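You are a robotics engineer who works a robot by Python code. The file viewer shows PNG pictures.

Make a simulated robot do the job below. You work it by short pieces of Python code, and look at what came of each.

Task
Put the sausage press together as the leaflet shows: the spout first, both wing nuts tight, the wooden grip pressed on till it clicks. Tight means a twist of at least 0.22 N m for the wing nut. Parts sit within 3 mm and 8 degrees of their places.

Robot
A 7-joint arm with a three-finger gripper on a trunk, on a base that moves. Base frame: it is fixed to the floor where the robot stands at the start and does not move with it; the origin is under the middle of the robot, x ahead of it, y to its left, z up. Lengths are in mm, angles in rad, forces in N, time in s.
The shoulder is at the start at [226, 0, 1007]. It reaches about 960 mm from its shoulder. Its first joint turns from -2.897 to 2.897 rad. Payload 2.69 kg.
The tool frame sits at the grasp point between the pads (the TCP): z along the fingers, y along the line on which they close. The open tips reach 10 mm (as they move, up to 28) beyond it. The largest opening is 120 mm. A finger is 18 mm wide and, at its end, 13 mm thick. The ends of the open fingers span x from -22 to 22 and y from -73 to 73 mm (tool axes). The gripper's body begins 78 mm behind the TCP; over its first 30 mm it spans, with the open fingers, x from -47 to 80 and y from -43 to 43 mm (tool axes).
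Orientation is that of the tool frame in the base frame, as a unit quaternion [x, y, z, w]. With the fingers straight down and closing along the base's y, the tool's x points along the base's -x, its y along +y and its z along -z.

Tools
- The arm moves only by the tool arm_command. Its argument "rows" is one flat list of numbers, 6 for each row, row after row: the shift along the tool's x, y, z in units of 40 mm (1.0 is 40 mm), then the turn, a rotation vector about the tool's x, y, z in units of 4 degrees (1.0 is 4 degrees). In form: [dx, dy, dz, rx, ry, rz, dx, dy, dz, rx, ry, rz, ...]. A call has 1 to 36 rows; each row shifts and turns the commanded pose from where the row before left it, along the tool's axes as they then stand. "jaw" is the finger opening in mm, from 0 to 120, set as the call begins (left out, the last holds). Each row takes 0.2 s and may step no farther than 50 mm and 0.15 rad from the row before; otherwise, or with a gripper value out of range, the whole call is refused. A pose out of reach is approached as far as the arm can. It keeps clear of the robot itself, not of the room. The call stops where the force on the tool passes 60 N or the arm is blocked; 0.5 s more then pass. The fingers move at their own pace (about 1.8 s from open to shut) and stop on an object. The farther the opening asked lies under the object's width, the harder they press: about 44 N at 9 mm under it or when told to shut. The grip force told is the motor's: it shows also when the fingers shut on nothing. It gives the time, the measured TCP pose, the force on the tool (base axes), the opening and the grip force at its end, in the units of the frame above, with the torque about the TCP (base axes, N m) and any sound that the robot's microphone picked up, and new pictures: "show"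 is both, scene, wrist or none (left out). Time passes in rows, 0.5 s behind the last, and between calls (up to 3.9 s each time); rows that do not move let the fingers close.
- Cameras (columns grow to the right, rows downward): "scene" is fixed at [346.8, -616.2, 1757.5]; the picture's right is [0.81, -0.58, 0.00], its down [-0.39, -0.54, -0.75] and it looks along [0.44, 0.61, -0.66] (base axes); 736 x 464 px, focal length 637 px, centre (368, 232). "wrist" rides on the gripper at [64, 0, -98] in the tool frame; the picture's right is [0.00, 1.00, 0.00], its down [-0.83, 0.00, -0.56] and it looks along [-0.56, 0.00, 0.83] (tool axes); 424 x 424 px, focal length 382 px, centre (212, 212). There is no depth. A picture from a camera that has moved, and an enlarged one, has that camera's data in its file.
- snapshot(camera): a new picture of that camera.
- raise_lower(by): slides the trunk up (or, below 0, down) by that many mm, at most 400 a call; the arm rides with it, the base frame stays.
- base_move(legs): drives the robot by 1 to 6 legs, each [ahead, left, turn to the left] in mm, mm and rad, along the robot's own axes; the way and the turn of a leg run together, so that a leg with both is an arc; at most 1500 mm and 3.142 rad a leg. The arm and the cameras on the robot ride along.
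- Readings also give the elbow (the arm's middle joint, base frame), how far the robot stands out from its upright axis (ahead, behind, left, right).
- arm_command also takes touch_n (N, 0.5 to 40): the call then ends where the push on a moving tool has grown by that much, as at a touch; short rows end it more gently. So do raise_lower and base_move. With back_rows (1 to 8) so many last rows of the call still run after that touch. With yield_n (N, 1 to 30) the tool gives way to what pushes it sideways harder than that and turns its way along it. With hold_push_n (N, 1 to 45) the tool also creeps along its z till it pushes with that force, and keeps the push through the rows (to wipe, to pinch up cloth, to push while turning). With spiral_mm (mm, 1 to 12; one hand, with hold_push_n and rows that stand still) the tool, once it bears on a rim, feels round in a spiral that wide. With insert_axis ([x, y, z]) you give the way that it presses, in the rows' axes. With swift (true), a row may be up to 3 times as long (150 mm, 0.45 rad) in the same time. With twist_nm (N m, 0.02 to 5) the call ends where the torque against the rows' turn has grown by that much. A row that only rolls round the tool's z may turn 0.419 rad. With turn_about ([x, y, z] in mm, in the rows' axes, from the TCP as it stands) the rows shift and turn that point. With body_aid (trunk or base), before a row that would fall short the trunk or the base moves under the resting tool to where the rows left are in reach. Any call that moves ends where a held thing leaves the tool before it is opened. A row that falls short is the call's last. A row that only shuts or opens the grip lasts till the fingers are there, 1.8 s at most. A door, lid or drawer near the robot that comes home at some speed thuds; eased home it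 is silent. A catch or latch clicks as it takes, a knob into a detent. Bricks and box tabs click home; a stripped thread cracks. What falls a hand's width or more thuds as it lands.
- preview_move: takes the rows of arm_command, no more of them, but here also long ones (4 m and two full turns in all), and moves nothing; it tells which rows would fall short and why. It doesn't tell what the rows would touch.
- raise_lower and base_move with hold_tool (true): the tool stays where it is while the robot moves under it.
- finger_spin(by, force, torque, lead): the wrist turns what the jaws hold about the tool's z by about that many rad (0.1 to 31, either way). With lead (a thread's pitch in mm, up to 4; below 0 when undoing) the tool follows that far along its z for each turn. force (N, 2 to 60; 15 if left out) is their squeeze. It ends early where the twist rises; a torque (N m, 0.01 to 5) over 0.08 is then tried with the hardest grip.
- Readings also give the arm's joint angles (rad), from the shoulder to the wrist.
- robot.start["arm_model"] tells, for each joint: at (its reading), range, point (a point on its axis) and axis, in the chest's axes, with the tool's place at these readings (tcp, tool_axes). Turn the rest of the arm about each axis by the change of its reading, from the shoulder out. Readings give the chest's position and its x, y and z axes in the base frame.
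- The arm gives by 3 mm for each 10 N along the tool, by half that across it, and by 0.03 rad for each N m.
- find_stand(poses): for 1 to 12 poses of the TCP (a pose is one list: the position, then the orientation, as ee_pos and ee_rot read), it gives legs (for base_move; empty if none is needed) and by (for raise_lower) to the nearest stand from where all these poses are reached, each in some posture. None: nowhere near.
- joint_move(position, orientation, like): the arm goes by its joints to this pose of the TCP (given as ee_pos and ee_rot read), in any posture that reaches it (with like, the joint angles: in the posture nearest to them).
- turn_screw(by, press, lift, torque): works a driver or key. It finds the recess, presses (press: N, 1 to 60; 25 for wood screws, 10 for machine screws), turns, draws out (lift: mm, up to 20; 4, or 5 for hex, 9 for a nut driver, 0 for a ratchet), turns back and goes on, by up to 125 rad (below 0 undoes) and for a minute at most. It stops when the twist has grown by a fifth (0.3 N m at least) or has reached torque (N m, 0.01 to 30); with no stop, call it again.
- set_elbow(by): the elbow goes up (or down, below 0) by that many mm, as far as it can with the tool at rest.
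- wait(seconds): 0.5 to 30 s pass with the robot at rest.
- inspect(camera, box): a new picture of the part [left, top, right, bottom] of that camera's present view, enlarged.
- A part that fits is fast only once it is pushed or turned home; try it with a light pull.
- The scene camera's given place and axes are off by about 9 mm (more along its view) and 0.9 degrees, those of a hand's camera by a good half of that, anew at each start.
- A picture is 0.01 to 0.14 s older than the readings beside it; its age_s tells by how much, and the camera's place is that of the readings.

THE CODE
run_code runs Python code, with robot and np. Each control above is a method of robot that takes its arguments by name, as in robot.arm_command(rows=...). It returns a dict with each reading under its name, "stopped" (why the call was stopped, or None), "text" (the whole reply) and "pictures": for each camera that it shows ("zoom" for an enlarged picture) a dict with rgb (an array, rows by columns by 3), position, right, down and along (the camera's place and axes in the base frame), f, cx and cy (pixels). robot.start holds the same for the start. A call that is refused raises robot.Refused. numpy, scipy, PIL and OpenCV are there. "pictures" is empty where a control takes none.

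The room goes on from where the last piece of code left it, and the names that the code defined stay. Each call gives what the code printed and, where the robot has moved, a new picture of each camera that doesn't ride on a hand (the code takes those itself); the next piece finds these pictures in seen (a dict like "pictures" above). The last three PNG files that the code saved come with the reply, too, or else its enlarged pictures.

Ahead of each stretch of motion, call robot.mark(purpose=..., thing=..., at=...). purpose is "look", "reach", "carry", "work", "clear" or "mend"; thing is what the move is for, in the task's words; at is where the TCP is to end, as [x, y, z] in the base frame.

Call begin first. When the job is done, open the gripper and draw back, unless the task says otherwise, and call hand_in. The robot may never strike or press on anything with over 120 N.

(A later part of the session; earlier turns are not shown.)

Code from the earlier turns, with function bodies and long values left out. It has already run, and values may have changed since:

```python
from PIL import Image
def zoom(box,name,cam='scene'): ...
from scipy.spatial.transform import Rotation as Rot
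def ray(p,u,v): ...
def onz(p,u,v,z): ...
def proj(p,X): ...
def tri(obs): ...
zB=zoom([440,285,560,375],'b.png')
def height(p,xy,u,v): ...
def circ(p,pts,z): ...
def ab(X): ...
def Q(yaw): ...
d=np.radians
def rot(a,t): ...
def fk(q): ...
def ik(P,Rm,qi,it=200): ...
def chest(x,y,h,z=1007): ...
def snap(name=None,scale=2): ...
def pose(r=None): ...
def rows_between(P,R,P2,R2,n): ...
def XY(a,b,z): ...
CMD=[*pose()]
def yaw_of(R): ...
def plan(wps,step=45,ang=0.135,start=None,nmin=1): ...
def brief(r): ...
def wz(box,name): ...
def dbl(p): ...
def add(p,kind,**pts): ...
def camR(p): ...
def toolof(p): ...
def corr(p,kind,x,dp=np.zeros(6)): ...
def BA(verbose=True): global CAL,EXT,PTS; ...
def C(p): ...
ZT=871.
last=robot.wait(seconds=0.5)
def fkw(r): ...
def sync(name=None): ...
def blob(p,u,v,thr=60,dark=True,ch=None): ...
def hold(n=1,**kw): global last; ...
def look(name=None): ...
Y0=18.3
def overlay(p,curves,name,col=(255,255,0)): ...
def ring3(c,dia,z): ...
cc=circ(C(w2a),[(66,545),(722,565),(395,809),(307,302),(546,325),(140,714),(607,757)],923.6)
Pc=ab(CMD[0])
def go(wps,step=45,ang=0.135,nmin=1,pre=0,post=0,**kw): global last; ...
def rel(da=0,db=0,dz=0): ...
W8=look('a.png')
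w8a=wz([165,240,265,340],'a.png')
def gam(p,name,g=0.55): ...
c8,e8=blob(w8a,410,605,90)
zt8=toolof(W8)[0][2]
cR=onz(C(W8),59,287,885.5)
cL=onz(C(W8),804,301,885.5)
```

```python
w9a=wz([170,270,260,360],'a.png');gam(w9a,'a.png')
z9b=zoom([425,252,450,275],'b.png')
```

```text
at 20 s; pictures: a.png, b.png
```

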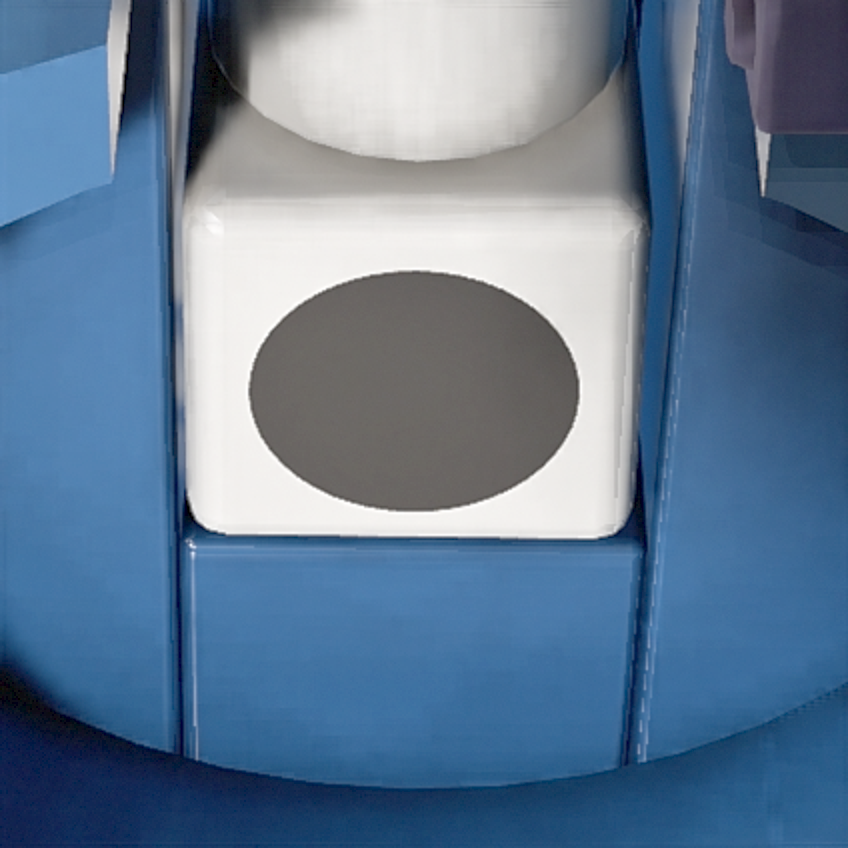

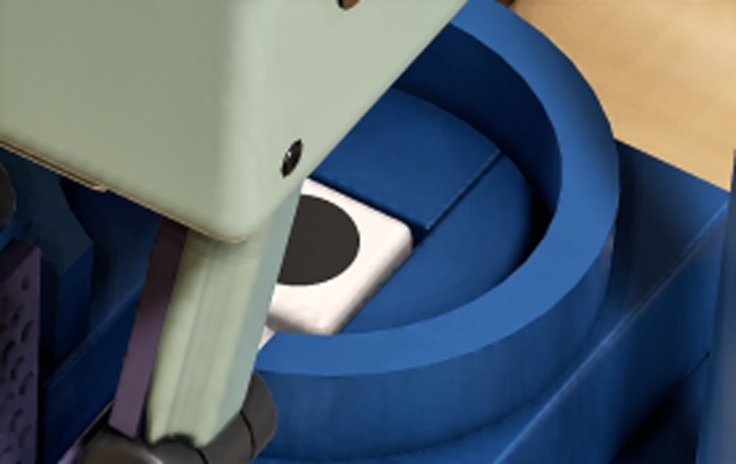

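```python
robot.mark(purpose='work',thing='spout',at=[float(x) for x in rel(2,0,0)])
r=go([(rel(2.5,0,0.3),None)],step=1.3,touch_n=4)
RG=circ(C(zB),[(385,165),(468,110),(553,180),(470,235),(530,218),(520,128)],ZT+5);print('ring',ab(np.r_[RG[0],0]),RG[1])
PL=circ(C(zB),[(300,385),(325,428),(380,447),(435,430),(459,392)],ZT);print('plunger',ab(np.r_[PL[0],0]),PL[1],ab(height(C(zB),PL[0],440,91)))
robot.mark(purpose='clear',thing='spout',at=[float(x) for x in rel(-10,0,70)])
r=hold(1,jaw=34)
W10=look('a.png')
```

```text
t 21.2 pos [902.6  -0.8 919.2] ab [ 856.66 -284.29] yaw 18.53 lean [ 0.3  -0.42] F [-1.7, 0.0, 0.1] T [-0.02, 0.05, 0.0] open 17.7 grip 37.3 stop None
   q [-0.925, 1.88, 1.323, 2.096, 1.18, 1.614, 1.915] elbow [ 701.87   43.11 1122.2 ] trunk [-583.0, 30.0]
    {"joints allow a turn about the tool's z of": [1.222, -5.061]}
   cmd [ 857.7  -282.2   919.51] fk [ 855.8  -283.61  919.08]
ring [ 924.21 -466.85    0.  ] 58.27780421617378
plunger [ 825.55 -481.4     0.  ] 52.56481971908979 [ 825.49 -481.19 1013.02]
t 21.9 pos [902.7  -0.8 919.2] ab [ 856.76 -284.32] yaw 18.53 lean [ 0.3  -0.42] F [0.3, -0.2, 0.2] T [0.0, 0.02, 0.0] open 34.3 grip 0.1 stop None
   q [-0.925, 1.878, 1.323, 2.096, 1.18, 1.614, 1.915] elbow [ 701.87   43.11 1122.2 ] trunk [-583.0, 30.0]
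    {'mean force': [-0.49, -0.18, 0.12], "joints allow a turn about the tool's z of": [1.222, -5.061]}
   pic pose [ 856.03 -283.06  921.51] yaw 18.86 lean ab [ 0.1  -0.35] fk [ 855.85 -283.85  918.54] cmd [ 857.7  -282.2   919.51]
at 22 s; pictures: scene, a.png
```

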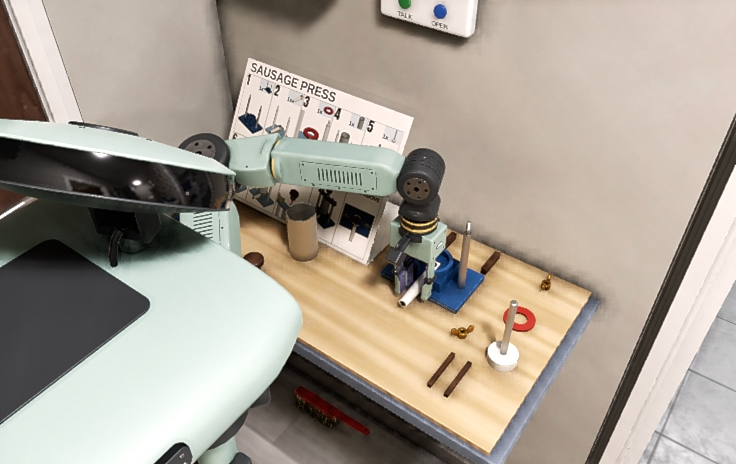

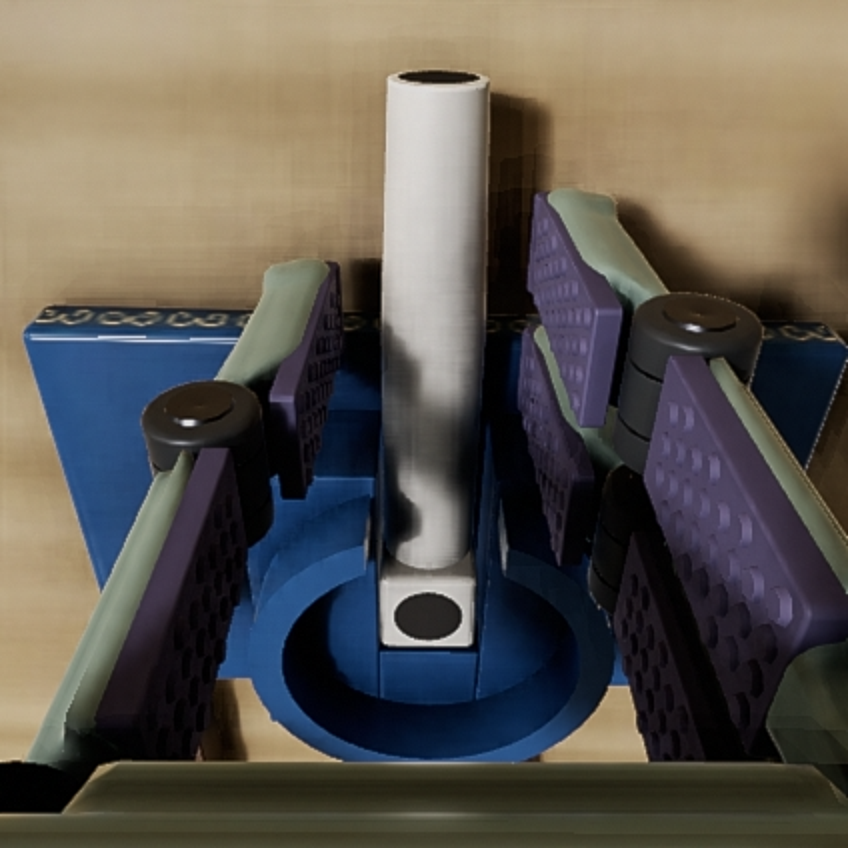

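```python
w10a=wz([120,220,310,410],'a.png');gam(w10a,'a.png',0.7)
c10,e10=blob(w10a,420,395,80);print(e10)
for z in (908.5,910):
    o=circ(C(w10a),c10[::5],z);print(z,ab(np.r_[o[0],0]),o[1])
overlay(w10a,[ring3(cc[0],73.6,923.6),ring3(cc[0],60.5,923.6)],'b.png')
```

```text
((419.77301025390625, 394.2096862792969), (105.28791046142578, 151.28993225097656), 90.09977722167969)
908.5 [ 923.8  -283.27    0.  ] 15.136521177488902
910 [ 922.11 -283.28    0.  ] 14.940749406518728
at 22 s; pictures: a.png, b.png
```

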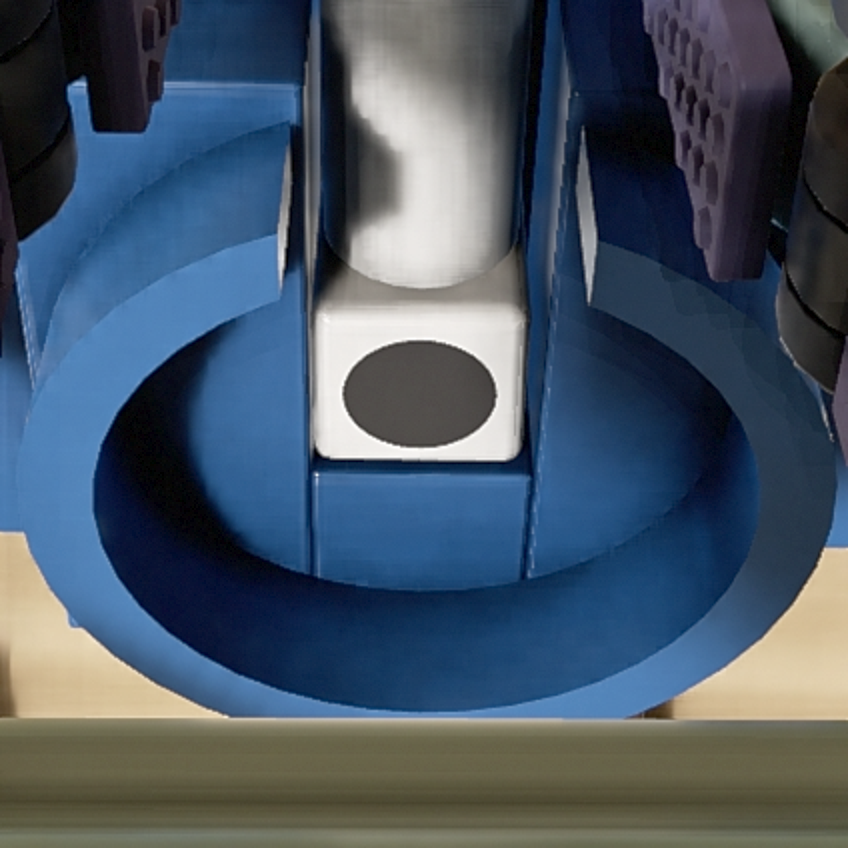

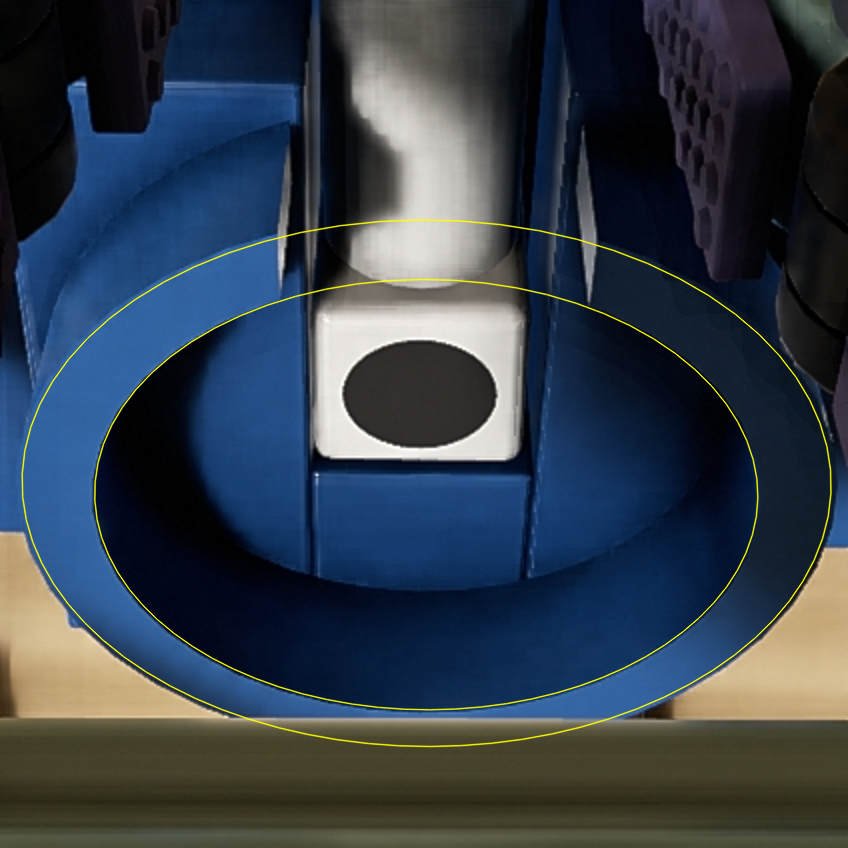

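```python
robot.mark(purpose='reach',thing='red ring',at=[float(x) for x in XY(924,-467,900)])
r=go([(XY(852,-283,965),Q(d(Y0))),(XY(852,-335,1003),Q(d(Y0-4))),(XY(888,-420,1000),Q(d(Y0-14))),(XY(924,-467,950),Q(d(Y0-20)))],jaw=72)
W11=look('a.png')
```

```text
t 23.8 pos [1022.9 -157.4  953.4] ab [ 921.68 -470.75] yaw -1.95 lean [-0.35 -0.22] F [-0.2, -0.5, 0.4] T [-0.02, -0.01, 0.03] open 72.2 grip 0.1 stop None
   q [-0.321, 1.925, 1.445, 1.587, 1.206, 1.684, 2.183] elbow [ 798.9  -134.15 1135.1 ] trunk [-583.0, 30.0]
    {"joints allow a turn about the tool's z of": [0.873, -5.236]}
   cmd [ 924. -467.  950.] fk [ 921.02 -470.31  953.77]
   pic pose [ 922.1  -470.16  954.17] yaw -1.66 lean ab [-0.28 -0.18] fk [ 921.02 -470.31  953.77] cmd [ 924. -467.  950.]
at 24 s; pictures: scene, a.png
```

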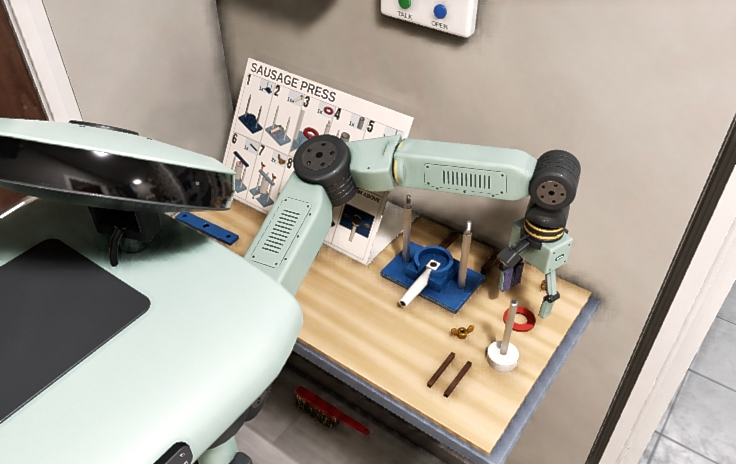

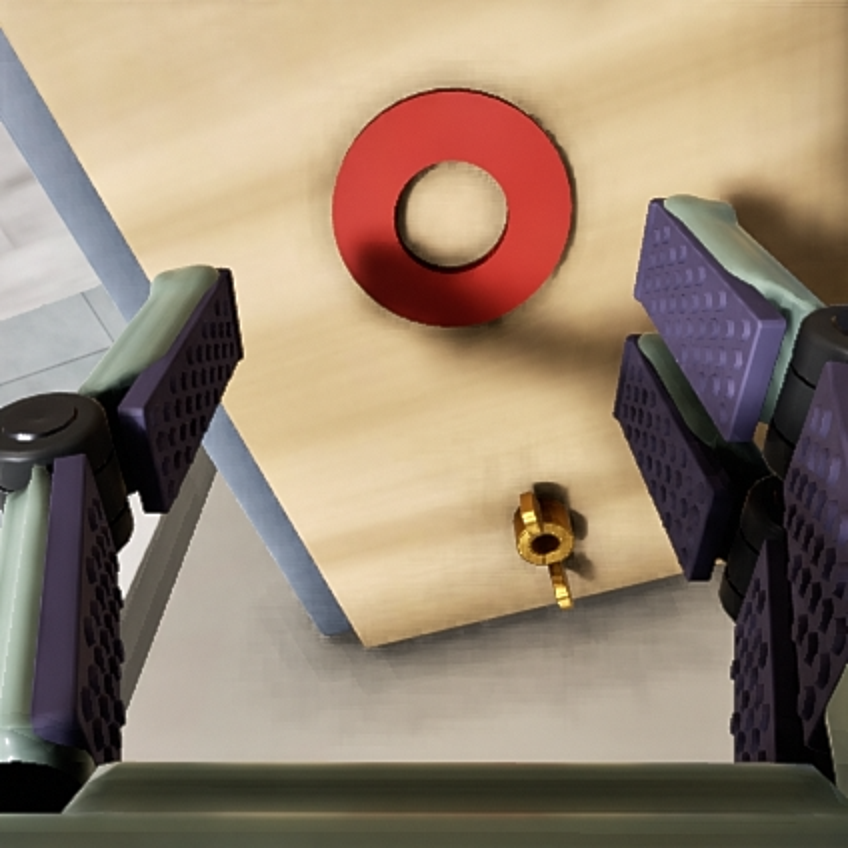

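```python
w11a=wz([155,35,295,175],'a.png');w11b=wz([235,235,310,310],'b.png')
red=lambda g:(g[...,0]-g[...,1])/(g[...,0]+g[...,1]+10)
cr,er=blob(w11a,430,150,0.3,False,red);print(er)
sel=cr[cr[:,1]>330]
for z in (875,876,877):
    o=circ(C(w11a),sel[::5],z);print(z,ab(np.r_[o[0],0]),o[1],o[2].std())
zw_=zoom([490,200,640,350],'c.png')
```

```text
((431.3935546875, 418.1010437011719), (720.6991577148438, 731.8197631835938), 59.151710510253906)
875 [ 923.77 -465.94    0.  ] 58.44110838242743 0.06923760009228906
876 [ 923.44 -465.85    0.  ] 58.12082264684327 0.06885814432410207
877 [ 923.11 -465.77    0.  ] 57.800536911258305 0.06847868855591963
at 24 s; pictures: a.png, b.png, c.png
```

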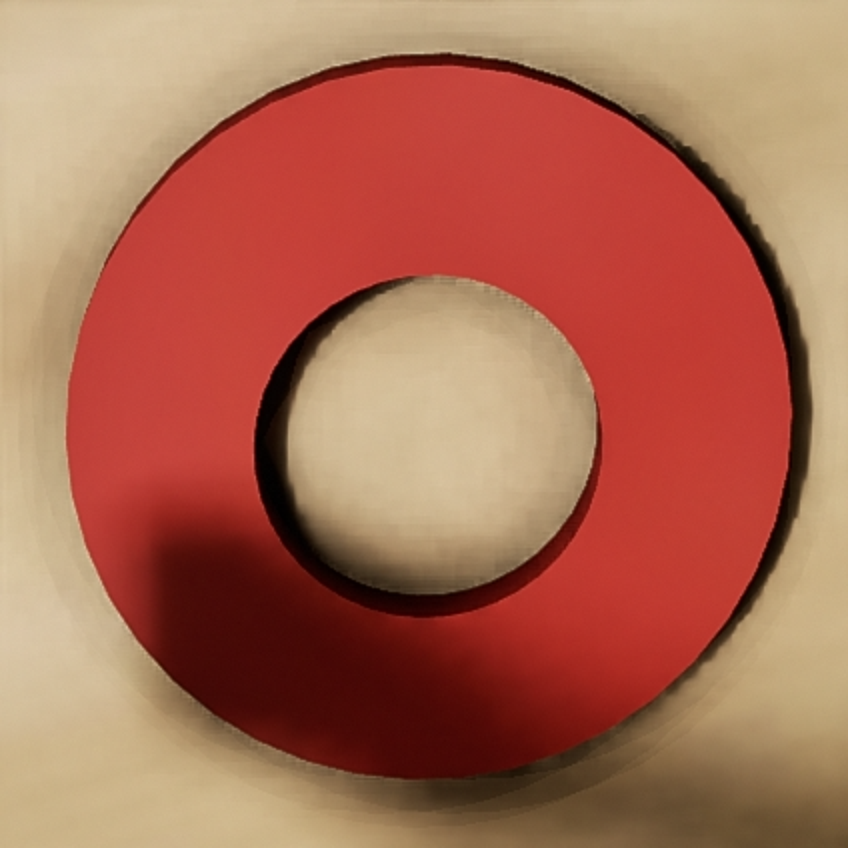

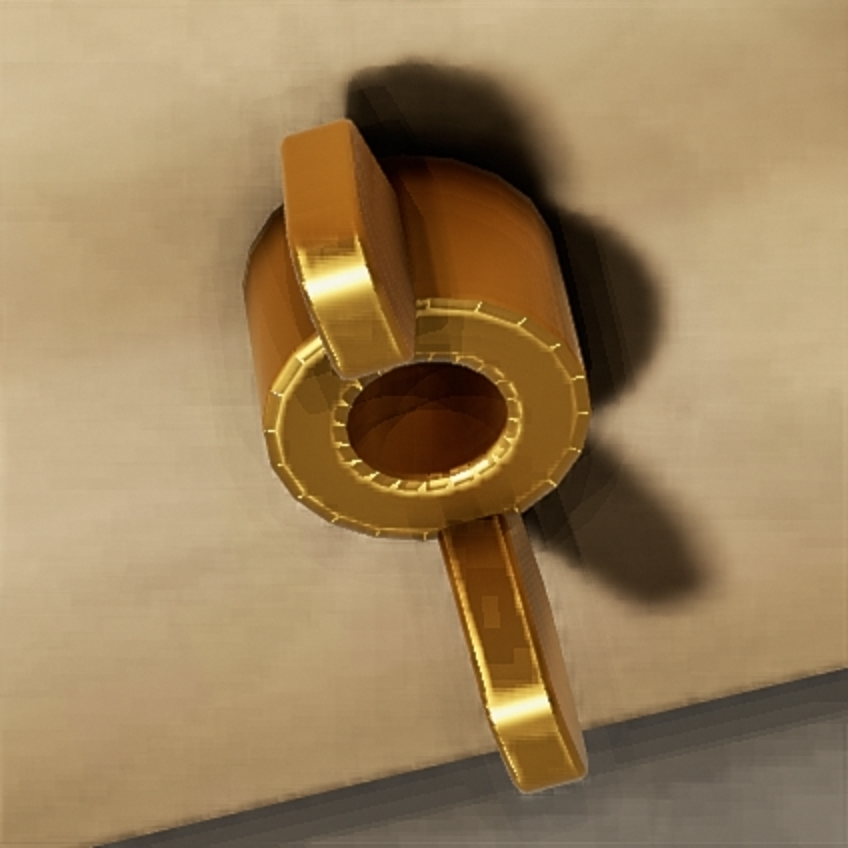

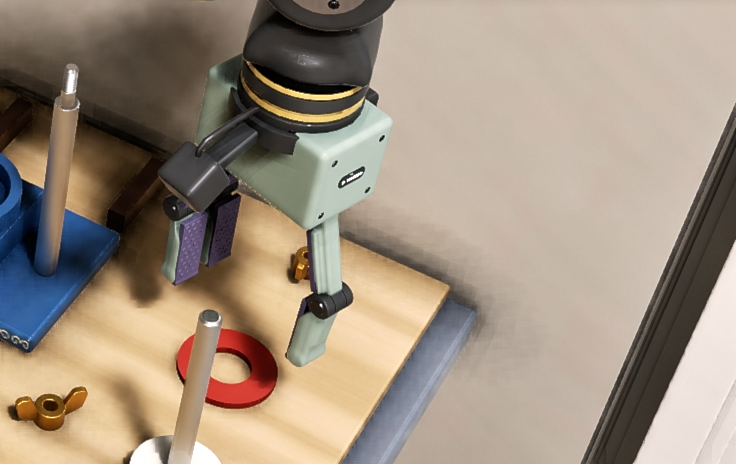

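```python
add(w11b,'w',n2=(428,419))
r=go([(rel(1.4,4.3,-25),None),(rel(1.4,4.3,-47),None)],step=24,jaw=68)
W12=look('a.png')
w12a=wz([120,75,320,275],'b.png')
cr2,er=blob(w12a,430,150,0.3,False,red);print(er)
sel2=cr2[cr2[:,1]>400]
Pt,Rt=toolof(W12)
for z in (874,875,876,877):
    o=circ(C(w12a),sel2[::5],z);print(z,ab(np.r_[o[0],0]),o[1],o[2].std(),Rt.T@(np.r_[o[0],z]-Pt))
```

```text
t 24.6 pos [1021.8 -151.1  905.8] ab [ 922.61 -464.43] yaw -1.83 lean [ 0.11 -0.23] F [0.3, 0.7, 0.0] T [-0.04, -0.03, -0.02] open 68.5 grip 0.1 stop None
   q [-0.351, 1.866, 1.494, 1.663, 1.269, 1.613, 2.162] elbow [ 808.24 -125.65 1112.3 ] trunk [-583.0, 30.0]
    {"joints allow a turn about the tool's z of": [0.873, -5.236]}
   cmd [ 925.4 -462.7  903. ] fk [ 921.5  -464.05  906.3 ]
   pic pose [ 921.66 -462.8   906.81] yaw -1.60 lean ab [ 0.08 -0.32] fk [ 921.5  -464.05  906.3 ] cmd [ 925.4 -462.7  903. ]
((397.5569763183594, 300.8700866699219), (601.6632690429688, 649.567626953125), 91.07132720947266)
874 [ 923.25 -464.8     0.  ] 59.626873138446534 0.07381742821569244 [-2.07 -1.18 32.83]
875 [ 922.8  -464.64    0.  ] 59.18739238383441 0.07327335576390537 [-1.59 -1.18 31.82]
876 [ 922.35 -464.48    0.  ] 58.747911629124765 0.07272928331212986 [-1.12 -1.19 30.82]
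877 [ 921.9  -464.31    0.  ] 58.30843087445642 0.0721852108603796 [-0.64 -1.19 29.82]
at 25 s; pictures: scene, a.png, b.png
```

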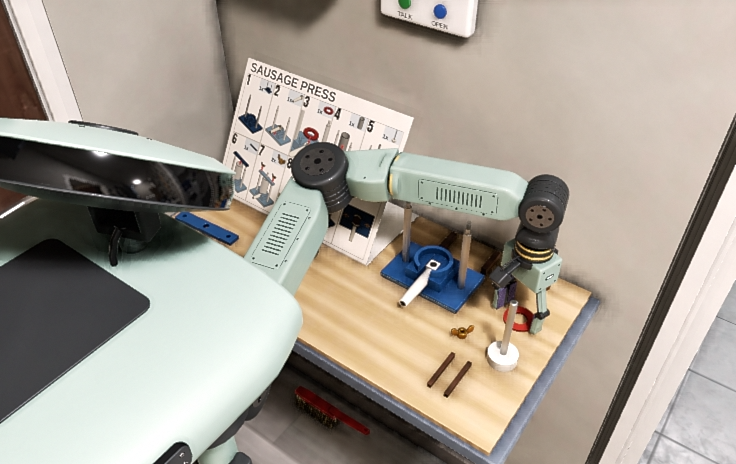

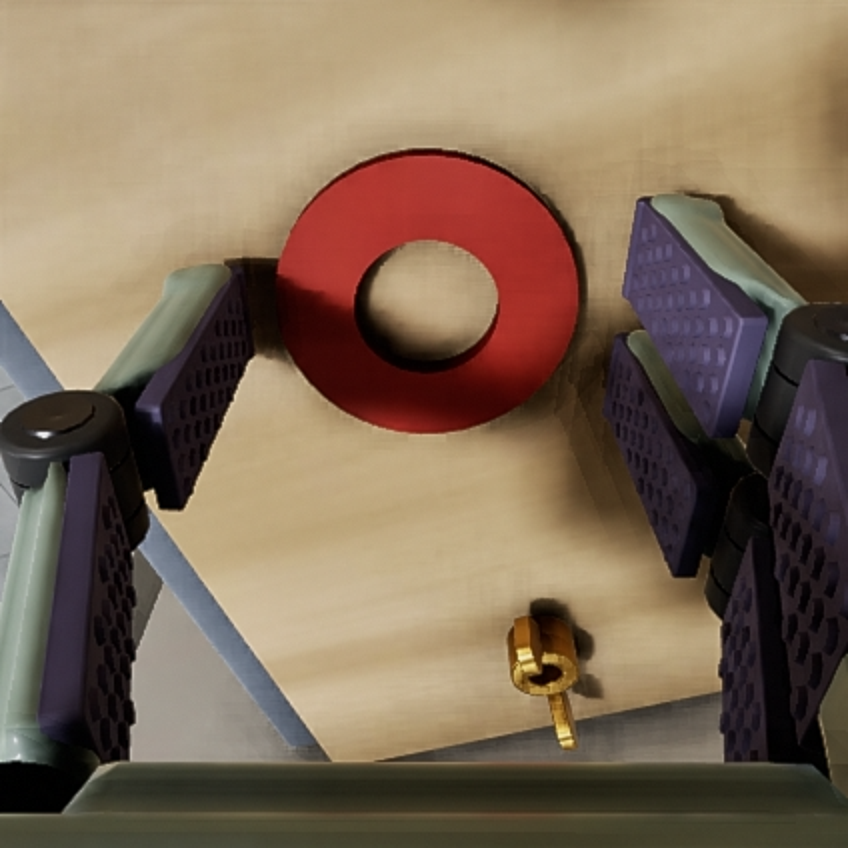

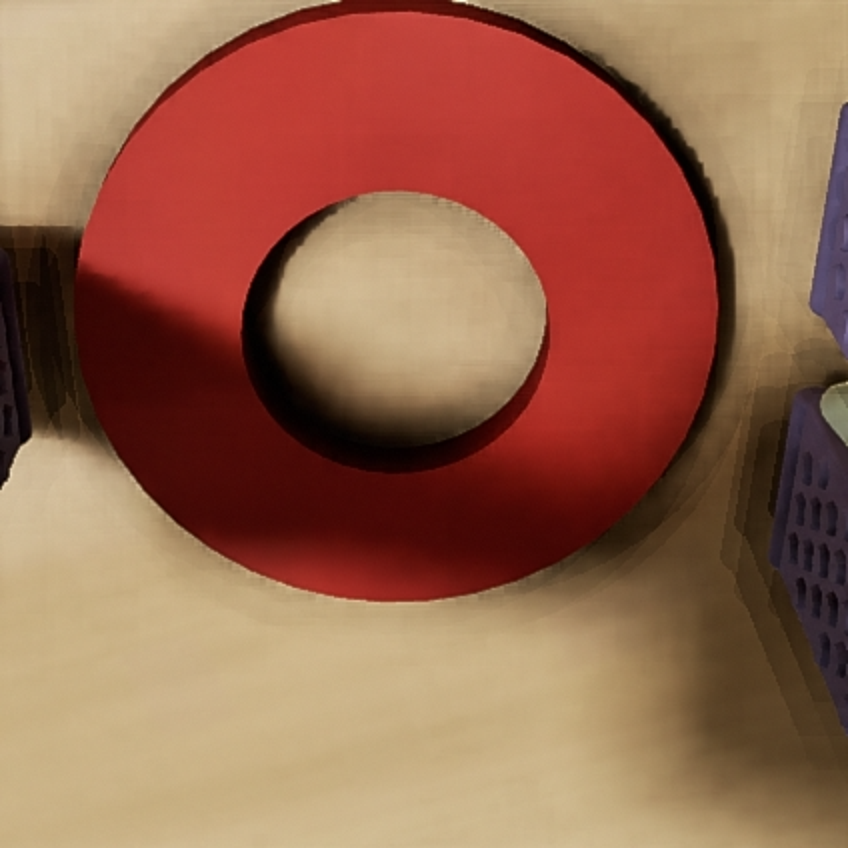

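```python
def trel(x=0,y=0,z=0): return CMD[0]+CMD[1].apply([x,y,z])
rows,pp,rr=plan([(trel(-0.7,-1.2,4),None),(trel(-0.7,-1.2,16),None)],step=2)
r=robot.arm_command(rows=rows+[0,0,-2.2/40,0,0,0],touch_n=3,back_rows=1);last=r;brief(r);print(ab(fkw(r)[0]))
W13=look('a.png')
w13a=wz([120,75,320,275],'b.png')
cr2,er=blob(w13a,430,150,0.3,False,red)
sel2=cr2[cr2[:,1]>400]
Pt,Rt=toolof(W13)
for z in (874,875,876,877,878):
    o=circ(C(w13a),sel2[::5],z);print(z,ab(np.r_[o[0],0]),o[1],o[2].std(),Rt.T@(np.r_[o[0],z]-Pt))
```

```text
t 26.9 pos [1023.3 -152.1  900. ] ab [ 923.72 -465.85] yaw -1.83 lean [ 0.22 -0.35] F [-0.3, 0.8, 0.7] T [0.05, 0.02, 0.02] open 68.5 grip 0.0 stop None
   q [-0.349, 1.859, 1.501, 1.663, 1.278, 1.606, 2.161] elbow [ 804.54 -124.11 1112.1 ] trunk [-584.0, 29.0]
    {"joints allow a turn about the tool's z of": [0.873, -5.236], 'a touch in row 6; it went on from row 10': ''}
[ 923.12 -464.76  901.26]
   pic pose [ 923.47 -465.05  901.17] yaw -1.66 lean ab [ 0.05 -0.3 ] fk [ 923.12 -464.76  901.26] cmd [ 925.4 -462.7  903. ]
874 [ 923.78 -465.77    0.  ] 59.97134174884409 0.157486416623624 [-0.47 -0.45 27.17]
875 [ 923.32 -465.61    0.  ] 59.51028809321467 0.15627567686079447 [ 0.02 -0.46 26.17]
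876 [ 922.87 -465.45    0.  ] 59.04923443765352 0.15506493709792762 [ 0.5  -0.47 25.17]
877 [ 922.41 -465.29    0.  ] 58.5881807820439 0.15385419733510114 [ 0.98 -0.48 24.17]
878 [ 921.95 -465.13    0.  ] 58.127127126544885 0.15264345757223044 [ 1.47 -0.49 23.17]
at 27 s; pictures: scene, a.png, b.png
```

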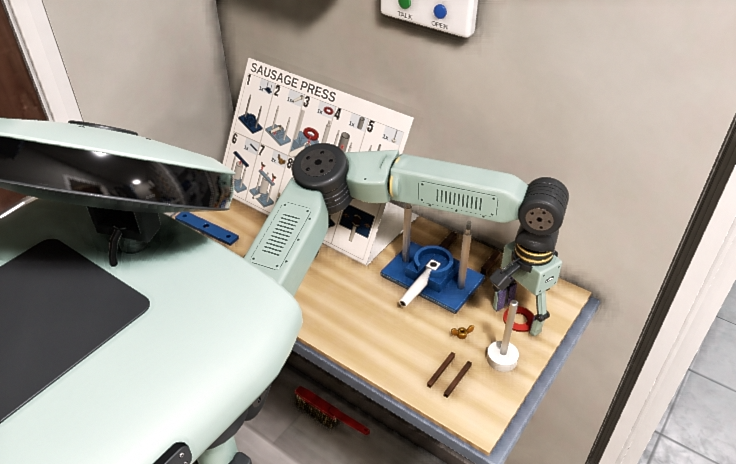

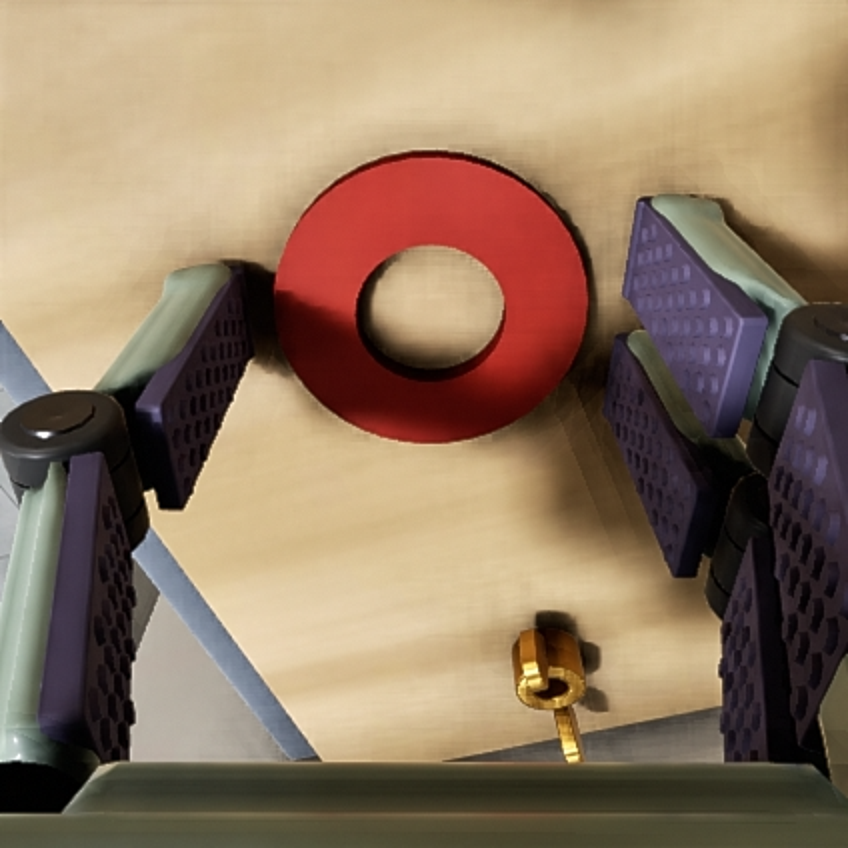

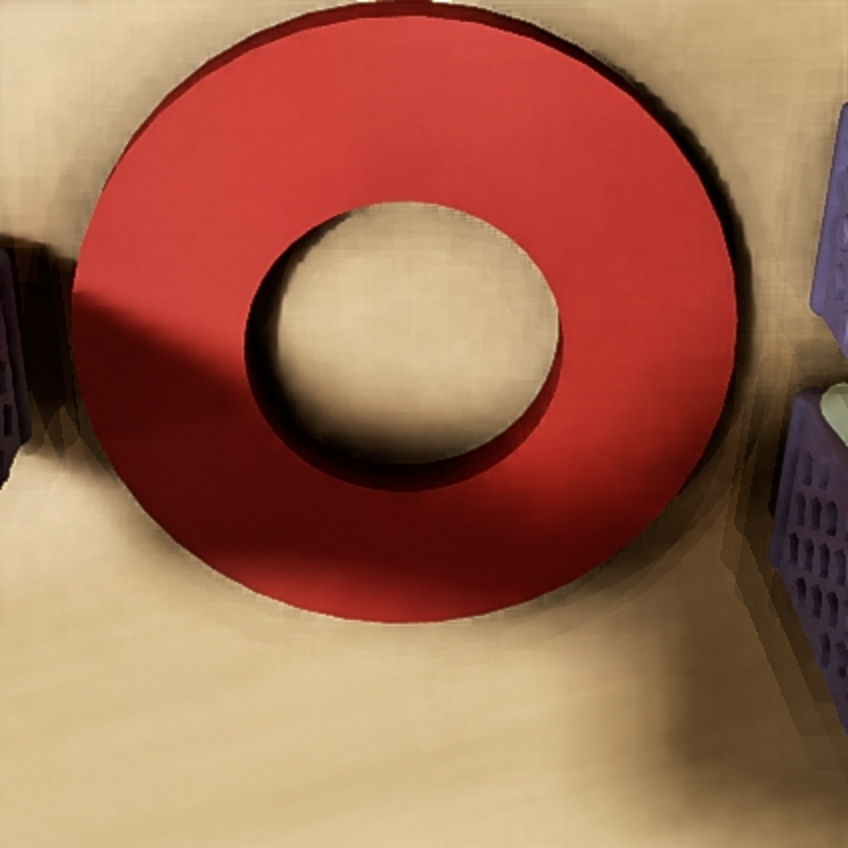

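```python
ZT=873.5
CMD[:]=[(pose()[0]+fkw(last)[0]+toolof(W13)[0])/3,Q(d(Y0-20))]
r=go([(rel(0,0,0.5),None)],post=2,jaw=52)
W14=look('a.png')
```

```text
t 28.0 pos [1023.3 -152.3  900.2] ab [ 923.66 -466.04] yaw -1.95 lean [ 0.22 -0.35] F [-0.2, 0.3, -0.2] T [-0.04, 0.01, 0.0] open 57.0 grip 20.9 stop None
   q [-0.349, 1.859, 1.501, 1.663, 1.276, 1.606, 2.161] elbow [ 804.54 -124.11 1112.1 ] trunk [-584.0, 29.0]
    {'mean force': [0.04, -0.22, 0.53], "joints allow a turn about the tool's z of": [0.873, -5.236]}
   cmd [ 923.44 -465.22  901.31] fk [ 922.66 -464.87  901.26]
   pic pose [ 923.43 -465.19  901.37] yaw -1.67 lean ab [ 0.04 -0.33] fk [ 922.66 -464.87  901.26] cmd [ 923.44 -465.22  901.31]
at 28 s; pictures: scene, a.png
```

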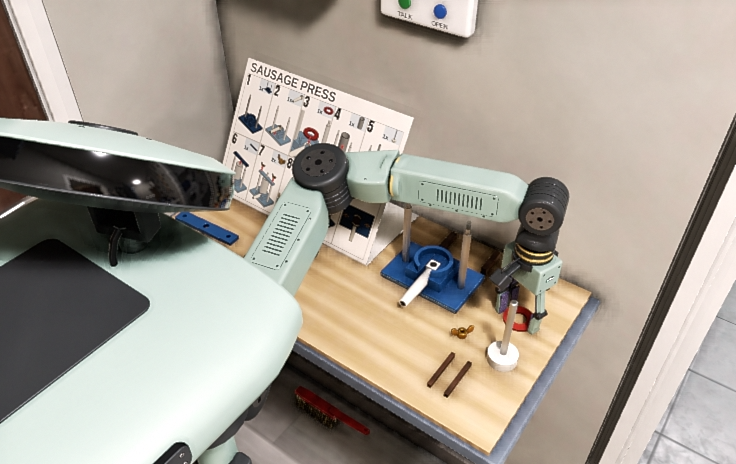

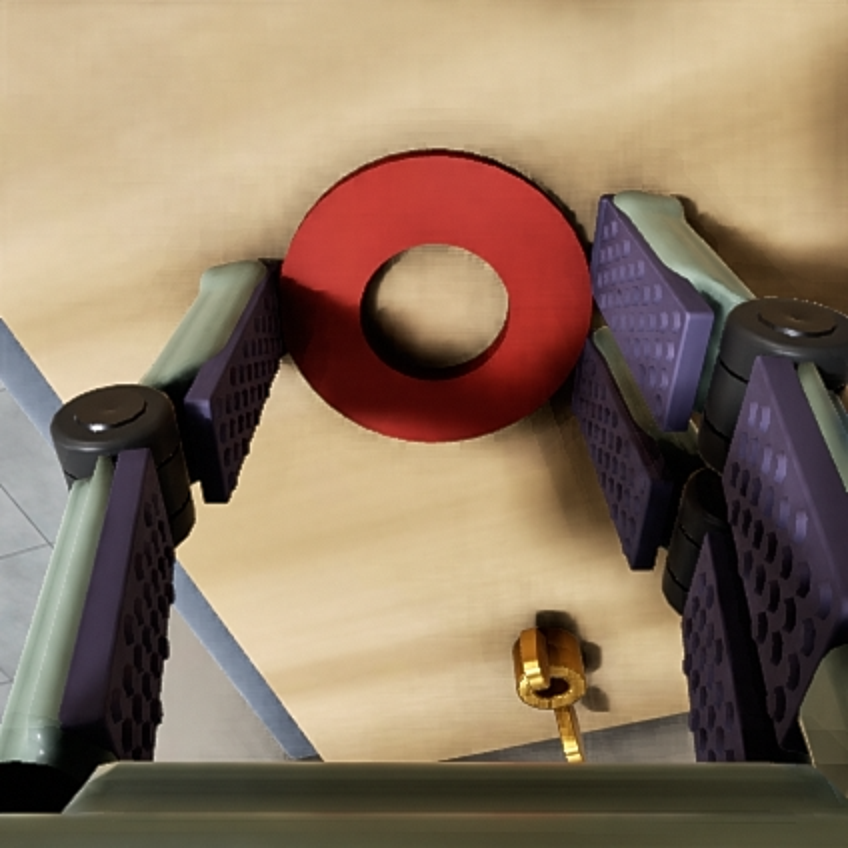

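```python
def intool(p,u,v,axis,val):
    o,dd=ray(C(p),u,v);Pt,Rt=toolof(p);o=Rt.T@(o-Pt);dd=Rt.T@dd
    return o+dd*(val-o[axis])/dd[axis]
print('thumb knuckle',intool(W14,51,432,0,9),intool(W14,175,420,0,9))
assert abs(intool(W14,51,432,0,9)[1])<49
robot.mark(purpose='carry',thing='red ring',at=[float(x) for x in XY(923,-283,951)])
r=go([(XY(920,-460,945),Q(d(Y0-19))),(XY(878,-405,985),Q(d(Y0-10))),(XY(860,-340,988),Q(d(Y0-2))),(XY(868,-292,985),Q(d(Y0))),(XY(895,-283,978),Q(d(Y0))),(XY(922.5,-283,965),Q(d(Y0)))],step=32)
W15=look('a.png')
```

```text
thumb knuckle [  9.   -47.65 -25.9 ] [  9.   -33.14 -23.16]
t 30.5 pos [965.9  19.9 963.5] ab [ 923.26 -284.52] yaw 17.95 lean [ 0.15 -0.21] F [-1.3, 0.1, -0.2] T [0.0, 0.01, 0.04] open 57.0 grip 20.8 stop None
   q [-0.806, 1.902, 1.318, 1.812, 1.183, 1.721, 2.07] elbow [ 728.34   12.02 1131.7 ] trunk [-584.0, 29.0]
    {"joints allow a turn about the tool's z of": [0.873, -5.061]}
   cmd [ 922.5 -283.   965. ] fk [ 923.37 -285.27  963.74]
   pic pose [ 923.44 -283.78  964.51] yaw 18.19 lean ab [ 0.09 -0.17] fk [ 923.37 -285.27  963.74] cmd [ 922.5 -283.   965. ]
at 30 s; pictures: scene, a.png
```

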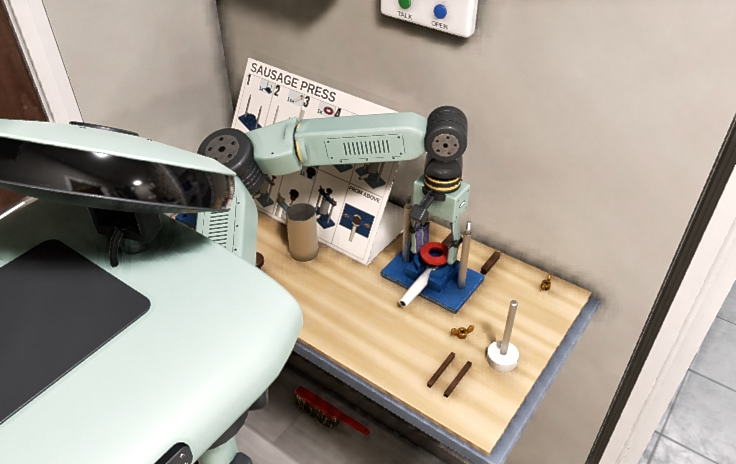

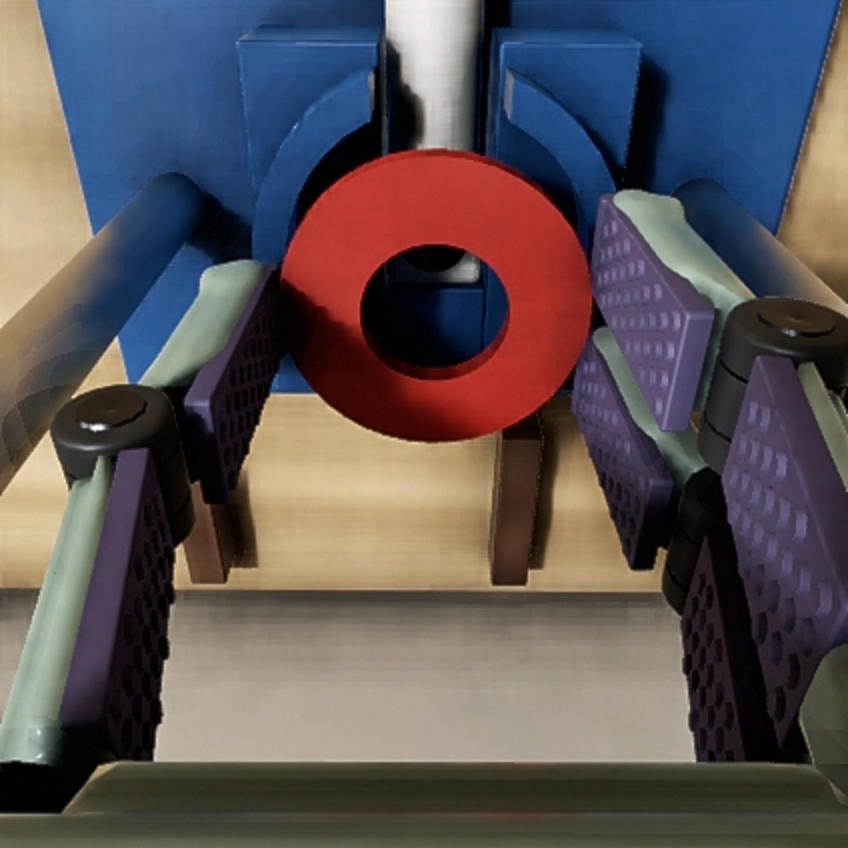

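```python
w15a=wz([110,10,330,230],'a.png');gam(w15a,'a.png',0.7)
cr2,er=blob(w15a,400,330,0.2,False,red)
sel2=cr2[cr2[:,1]>620]
Pt,Rt=toolof(W15)
for dz in (22,23,24):
    o=circ(C(w15a),sel2[::5],Pt[2]-dz);print(dz,ab(np.r_[o[0],0]),o[1],o[2].std(),Rt.T@(np.r_[o[0],Pt[2]-dz]-Pt))
overlay(w15a,[ring3(cc[0],73.6,923.6),ring3(cc[0],60.5,923.6),[PTS[k] for k in ('bBR','bFR','sR','sBR','sBL','sL','bFL','bBL')]],'b.png')
```

```text
22 [ 929.06 -280.67    0.  ] 51.313989659621285 3.327218313808592 [-5.58  3.19 22.  ]
23 [ 929.61 -280.64    0.  ] 51.72462015519361 3.353843748981493 [-6.12  3.23 23.  ]
24 [ 930.16 -280.6     0.  ] 52.135250650807336 3.380469184155305 [-6.67  3.27 24.  ]
at 30 s; pictures: a.png, b.png
```

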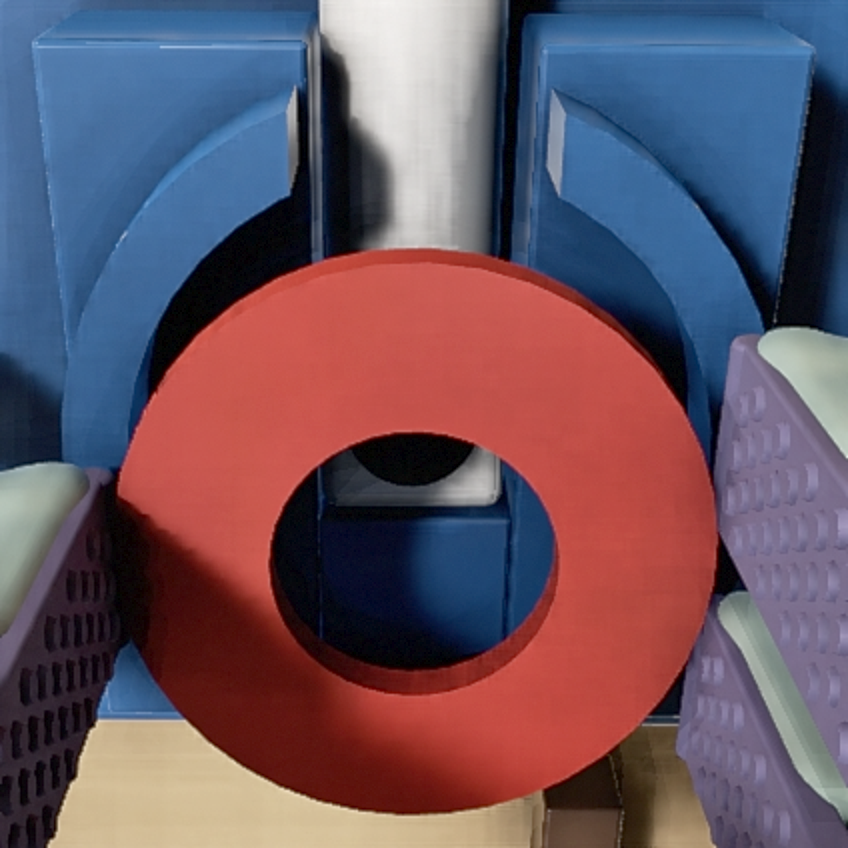

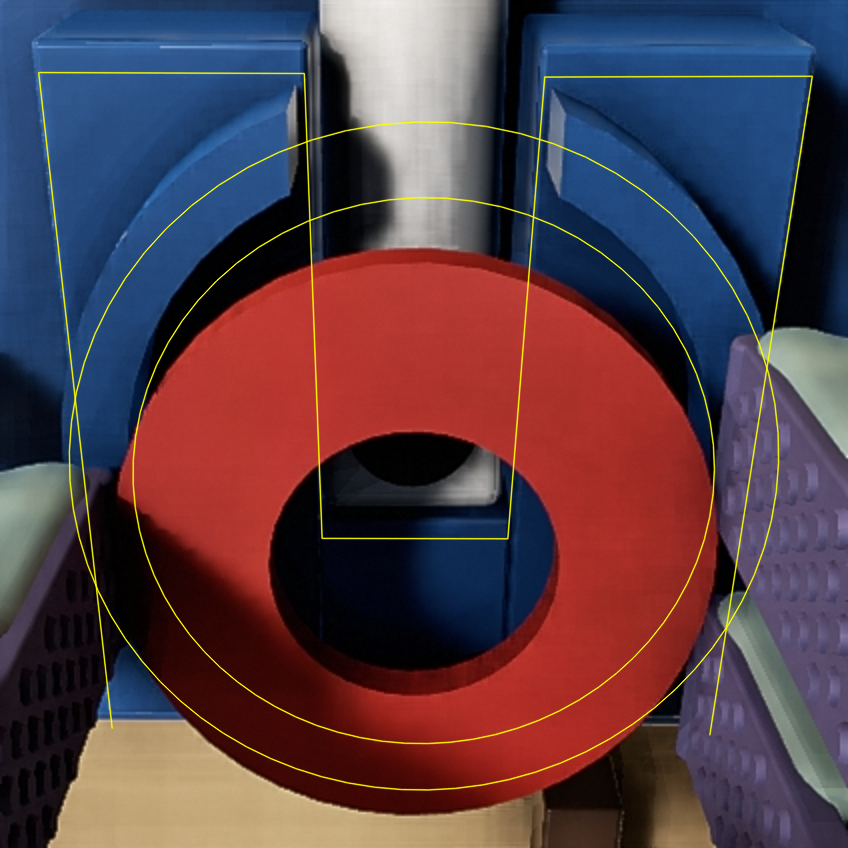

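```python
c=C(w15a)
pts15=dict(bFR=(35,44),sR=(306,46),sL=(543,49),bFL=(815,49),sBR=(322,518),sBL=(507,518))
for n,(u,v) in pts15.items(): print(n,ab(onz(c,u,v,910))-ab(PTS[n]))
for z in (922.5,923.6,925):
    o=circ(c,[(289,196),(562,197),(128,440),(711,440),(170,300),(668,290),(225,238),(620,237)],z);print('in',z,ab(np.r_[o[0],0]),o[1],o[2])
    o=circ(c,[(287,116),(566,119),(62,430),(72,350),(122,240),(760,320),(705,210)],z);print('out',z,ab(np.r_[o[0],0]),o[1],o[2])
rp=[(117,505),(717,520),(415,814),(420,262),(200,735),(640,720),(180,350),(660,365)]
for dz in (22,23,24):
    o=circ(c,rp,Pt[2]-dz);print(dz,ab(np.r_[o[0],0]),o[1],o[2],Rt.T@(np.r_[o[0],Pt[2]-dz]-Pt))
```

```text
bFR [-2.52 -0.01  0.03]
sR [-2.43  0.25  0.01]
sL [-2.49 -0.32  0.08]
bFL [-2.41 -0.14  0.04]
sBR [-2.58  0.06  0.05]
sBL [-2.63 -0.21  0.05]
in 922.5 [ 920.44 -283.03    0.  ] 60.47021415611627 [-0.11  0.05  0.07 -0.13  0.04  0.13 -0.08  0.02]
out 922.5 [ 921.04 -282.97    0.  ] 74.48856146710597 [-0.14 -0.21 -0.06  0.03  0.16 -0.23  0.45]
in 923.6 [ 919.99 -283.04    0.  ] 60.01138037426249 [-0.11  0.05  0.07 -0.12  0.04  0.13 -0.08  0.02]
out 923.6 [ 920.58 -282.99    0.  ] 73.92335975847946 [-0.14 -0.21 -0.06  0.03  0.16 -0.23  0.45]
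in 925 [ 919.41 -283.06    0.  ] 59.42741010644926 [-0.1   0.05  0.07 -0.12  0.04  0.12 -0.08  0.02]
out 925 [ 920.   -283.01    0.  ] 73.20401212925006 [-0.14 -0.21 -0.06  0.03  0.15 -0.23  0.44]
22 [ 921.67 -283.78    0.  ] 56.50161765168601 [-0.43 -0.11  0.06 -0.37  0.1  -0.06  0.52  0.27] [ 1.81  0.07 22.  ]
23 [ 922.16 -283.77    0.  ] 56.95376115899327 [-0.43 -0.11  0.06 -0.37  0.1  -0.06  0.53  0.27] [ 1.32  0.08 23.  ]
24 [ 922.65 -283.75    0.  ] 57.405904666239955 [-0.44 -0.11  0.06 -0.38  0.1  -0.06  0.53  0.27] [ 0.83  0.1  24.  ]
at 30 s; pictures: none, as the robot has not moved
```

```python
add(w15a,'w',**pts15)
r=go([(rel(-2.1,0.75,-7),None),(rel(-2.1,0.75,-19),None)],step=2.5,touch_n=3)
W16=look('a.png')
w16a=wz([110,10,330,230],'b.png');gam(w16a,'b.png',0.7)
z16=zoom([400,225,470,290],'c.png')
```

```text
t 32.3 pos [963.9  21.4 954. ] ab [ 921.83 -282.47] yaw 17.95 lean [ 0.24 -0.08] F [0.1, 1.3, 0.9] T [-0.03, 0.01, -0.01] open 57.0 grip 21.0 stop stopped in row 7: the force on the tool changed by as much as was asked; the commanded pose now lies on the row's line, as far along as the tool got
   q [-0.819, 1.888, 1.326, 1.841, 1.197, 1.705, 2.059] elbow [ 726.34   15.84 1125.5 ] trunk [-583.0, 31.0]
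    {"joints allow a turn about the tool's z of": [1.047, -5.061], 'stopped in row 7': "the force on the tool changed by as much as was asked; the commanded pose now lies on the row's line, as far along as the tool got"}
   cmd [ 920.4  -282.25  953.79] fk [ 920.21 -283.67  953.58]
   pic pose [ 920.8  -282.71  953.27] yaw 18.17 lean ab [ 0.33 -0.12] fk [ 920.21 -283.67  953.58] cmd [ 920.4  -282.25  953.79]
at 32 s; pictures: scene, a.png, b.png, c.png
```

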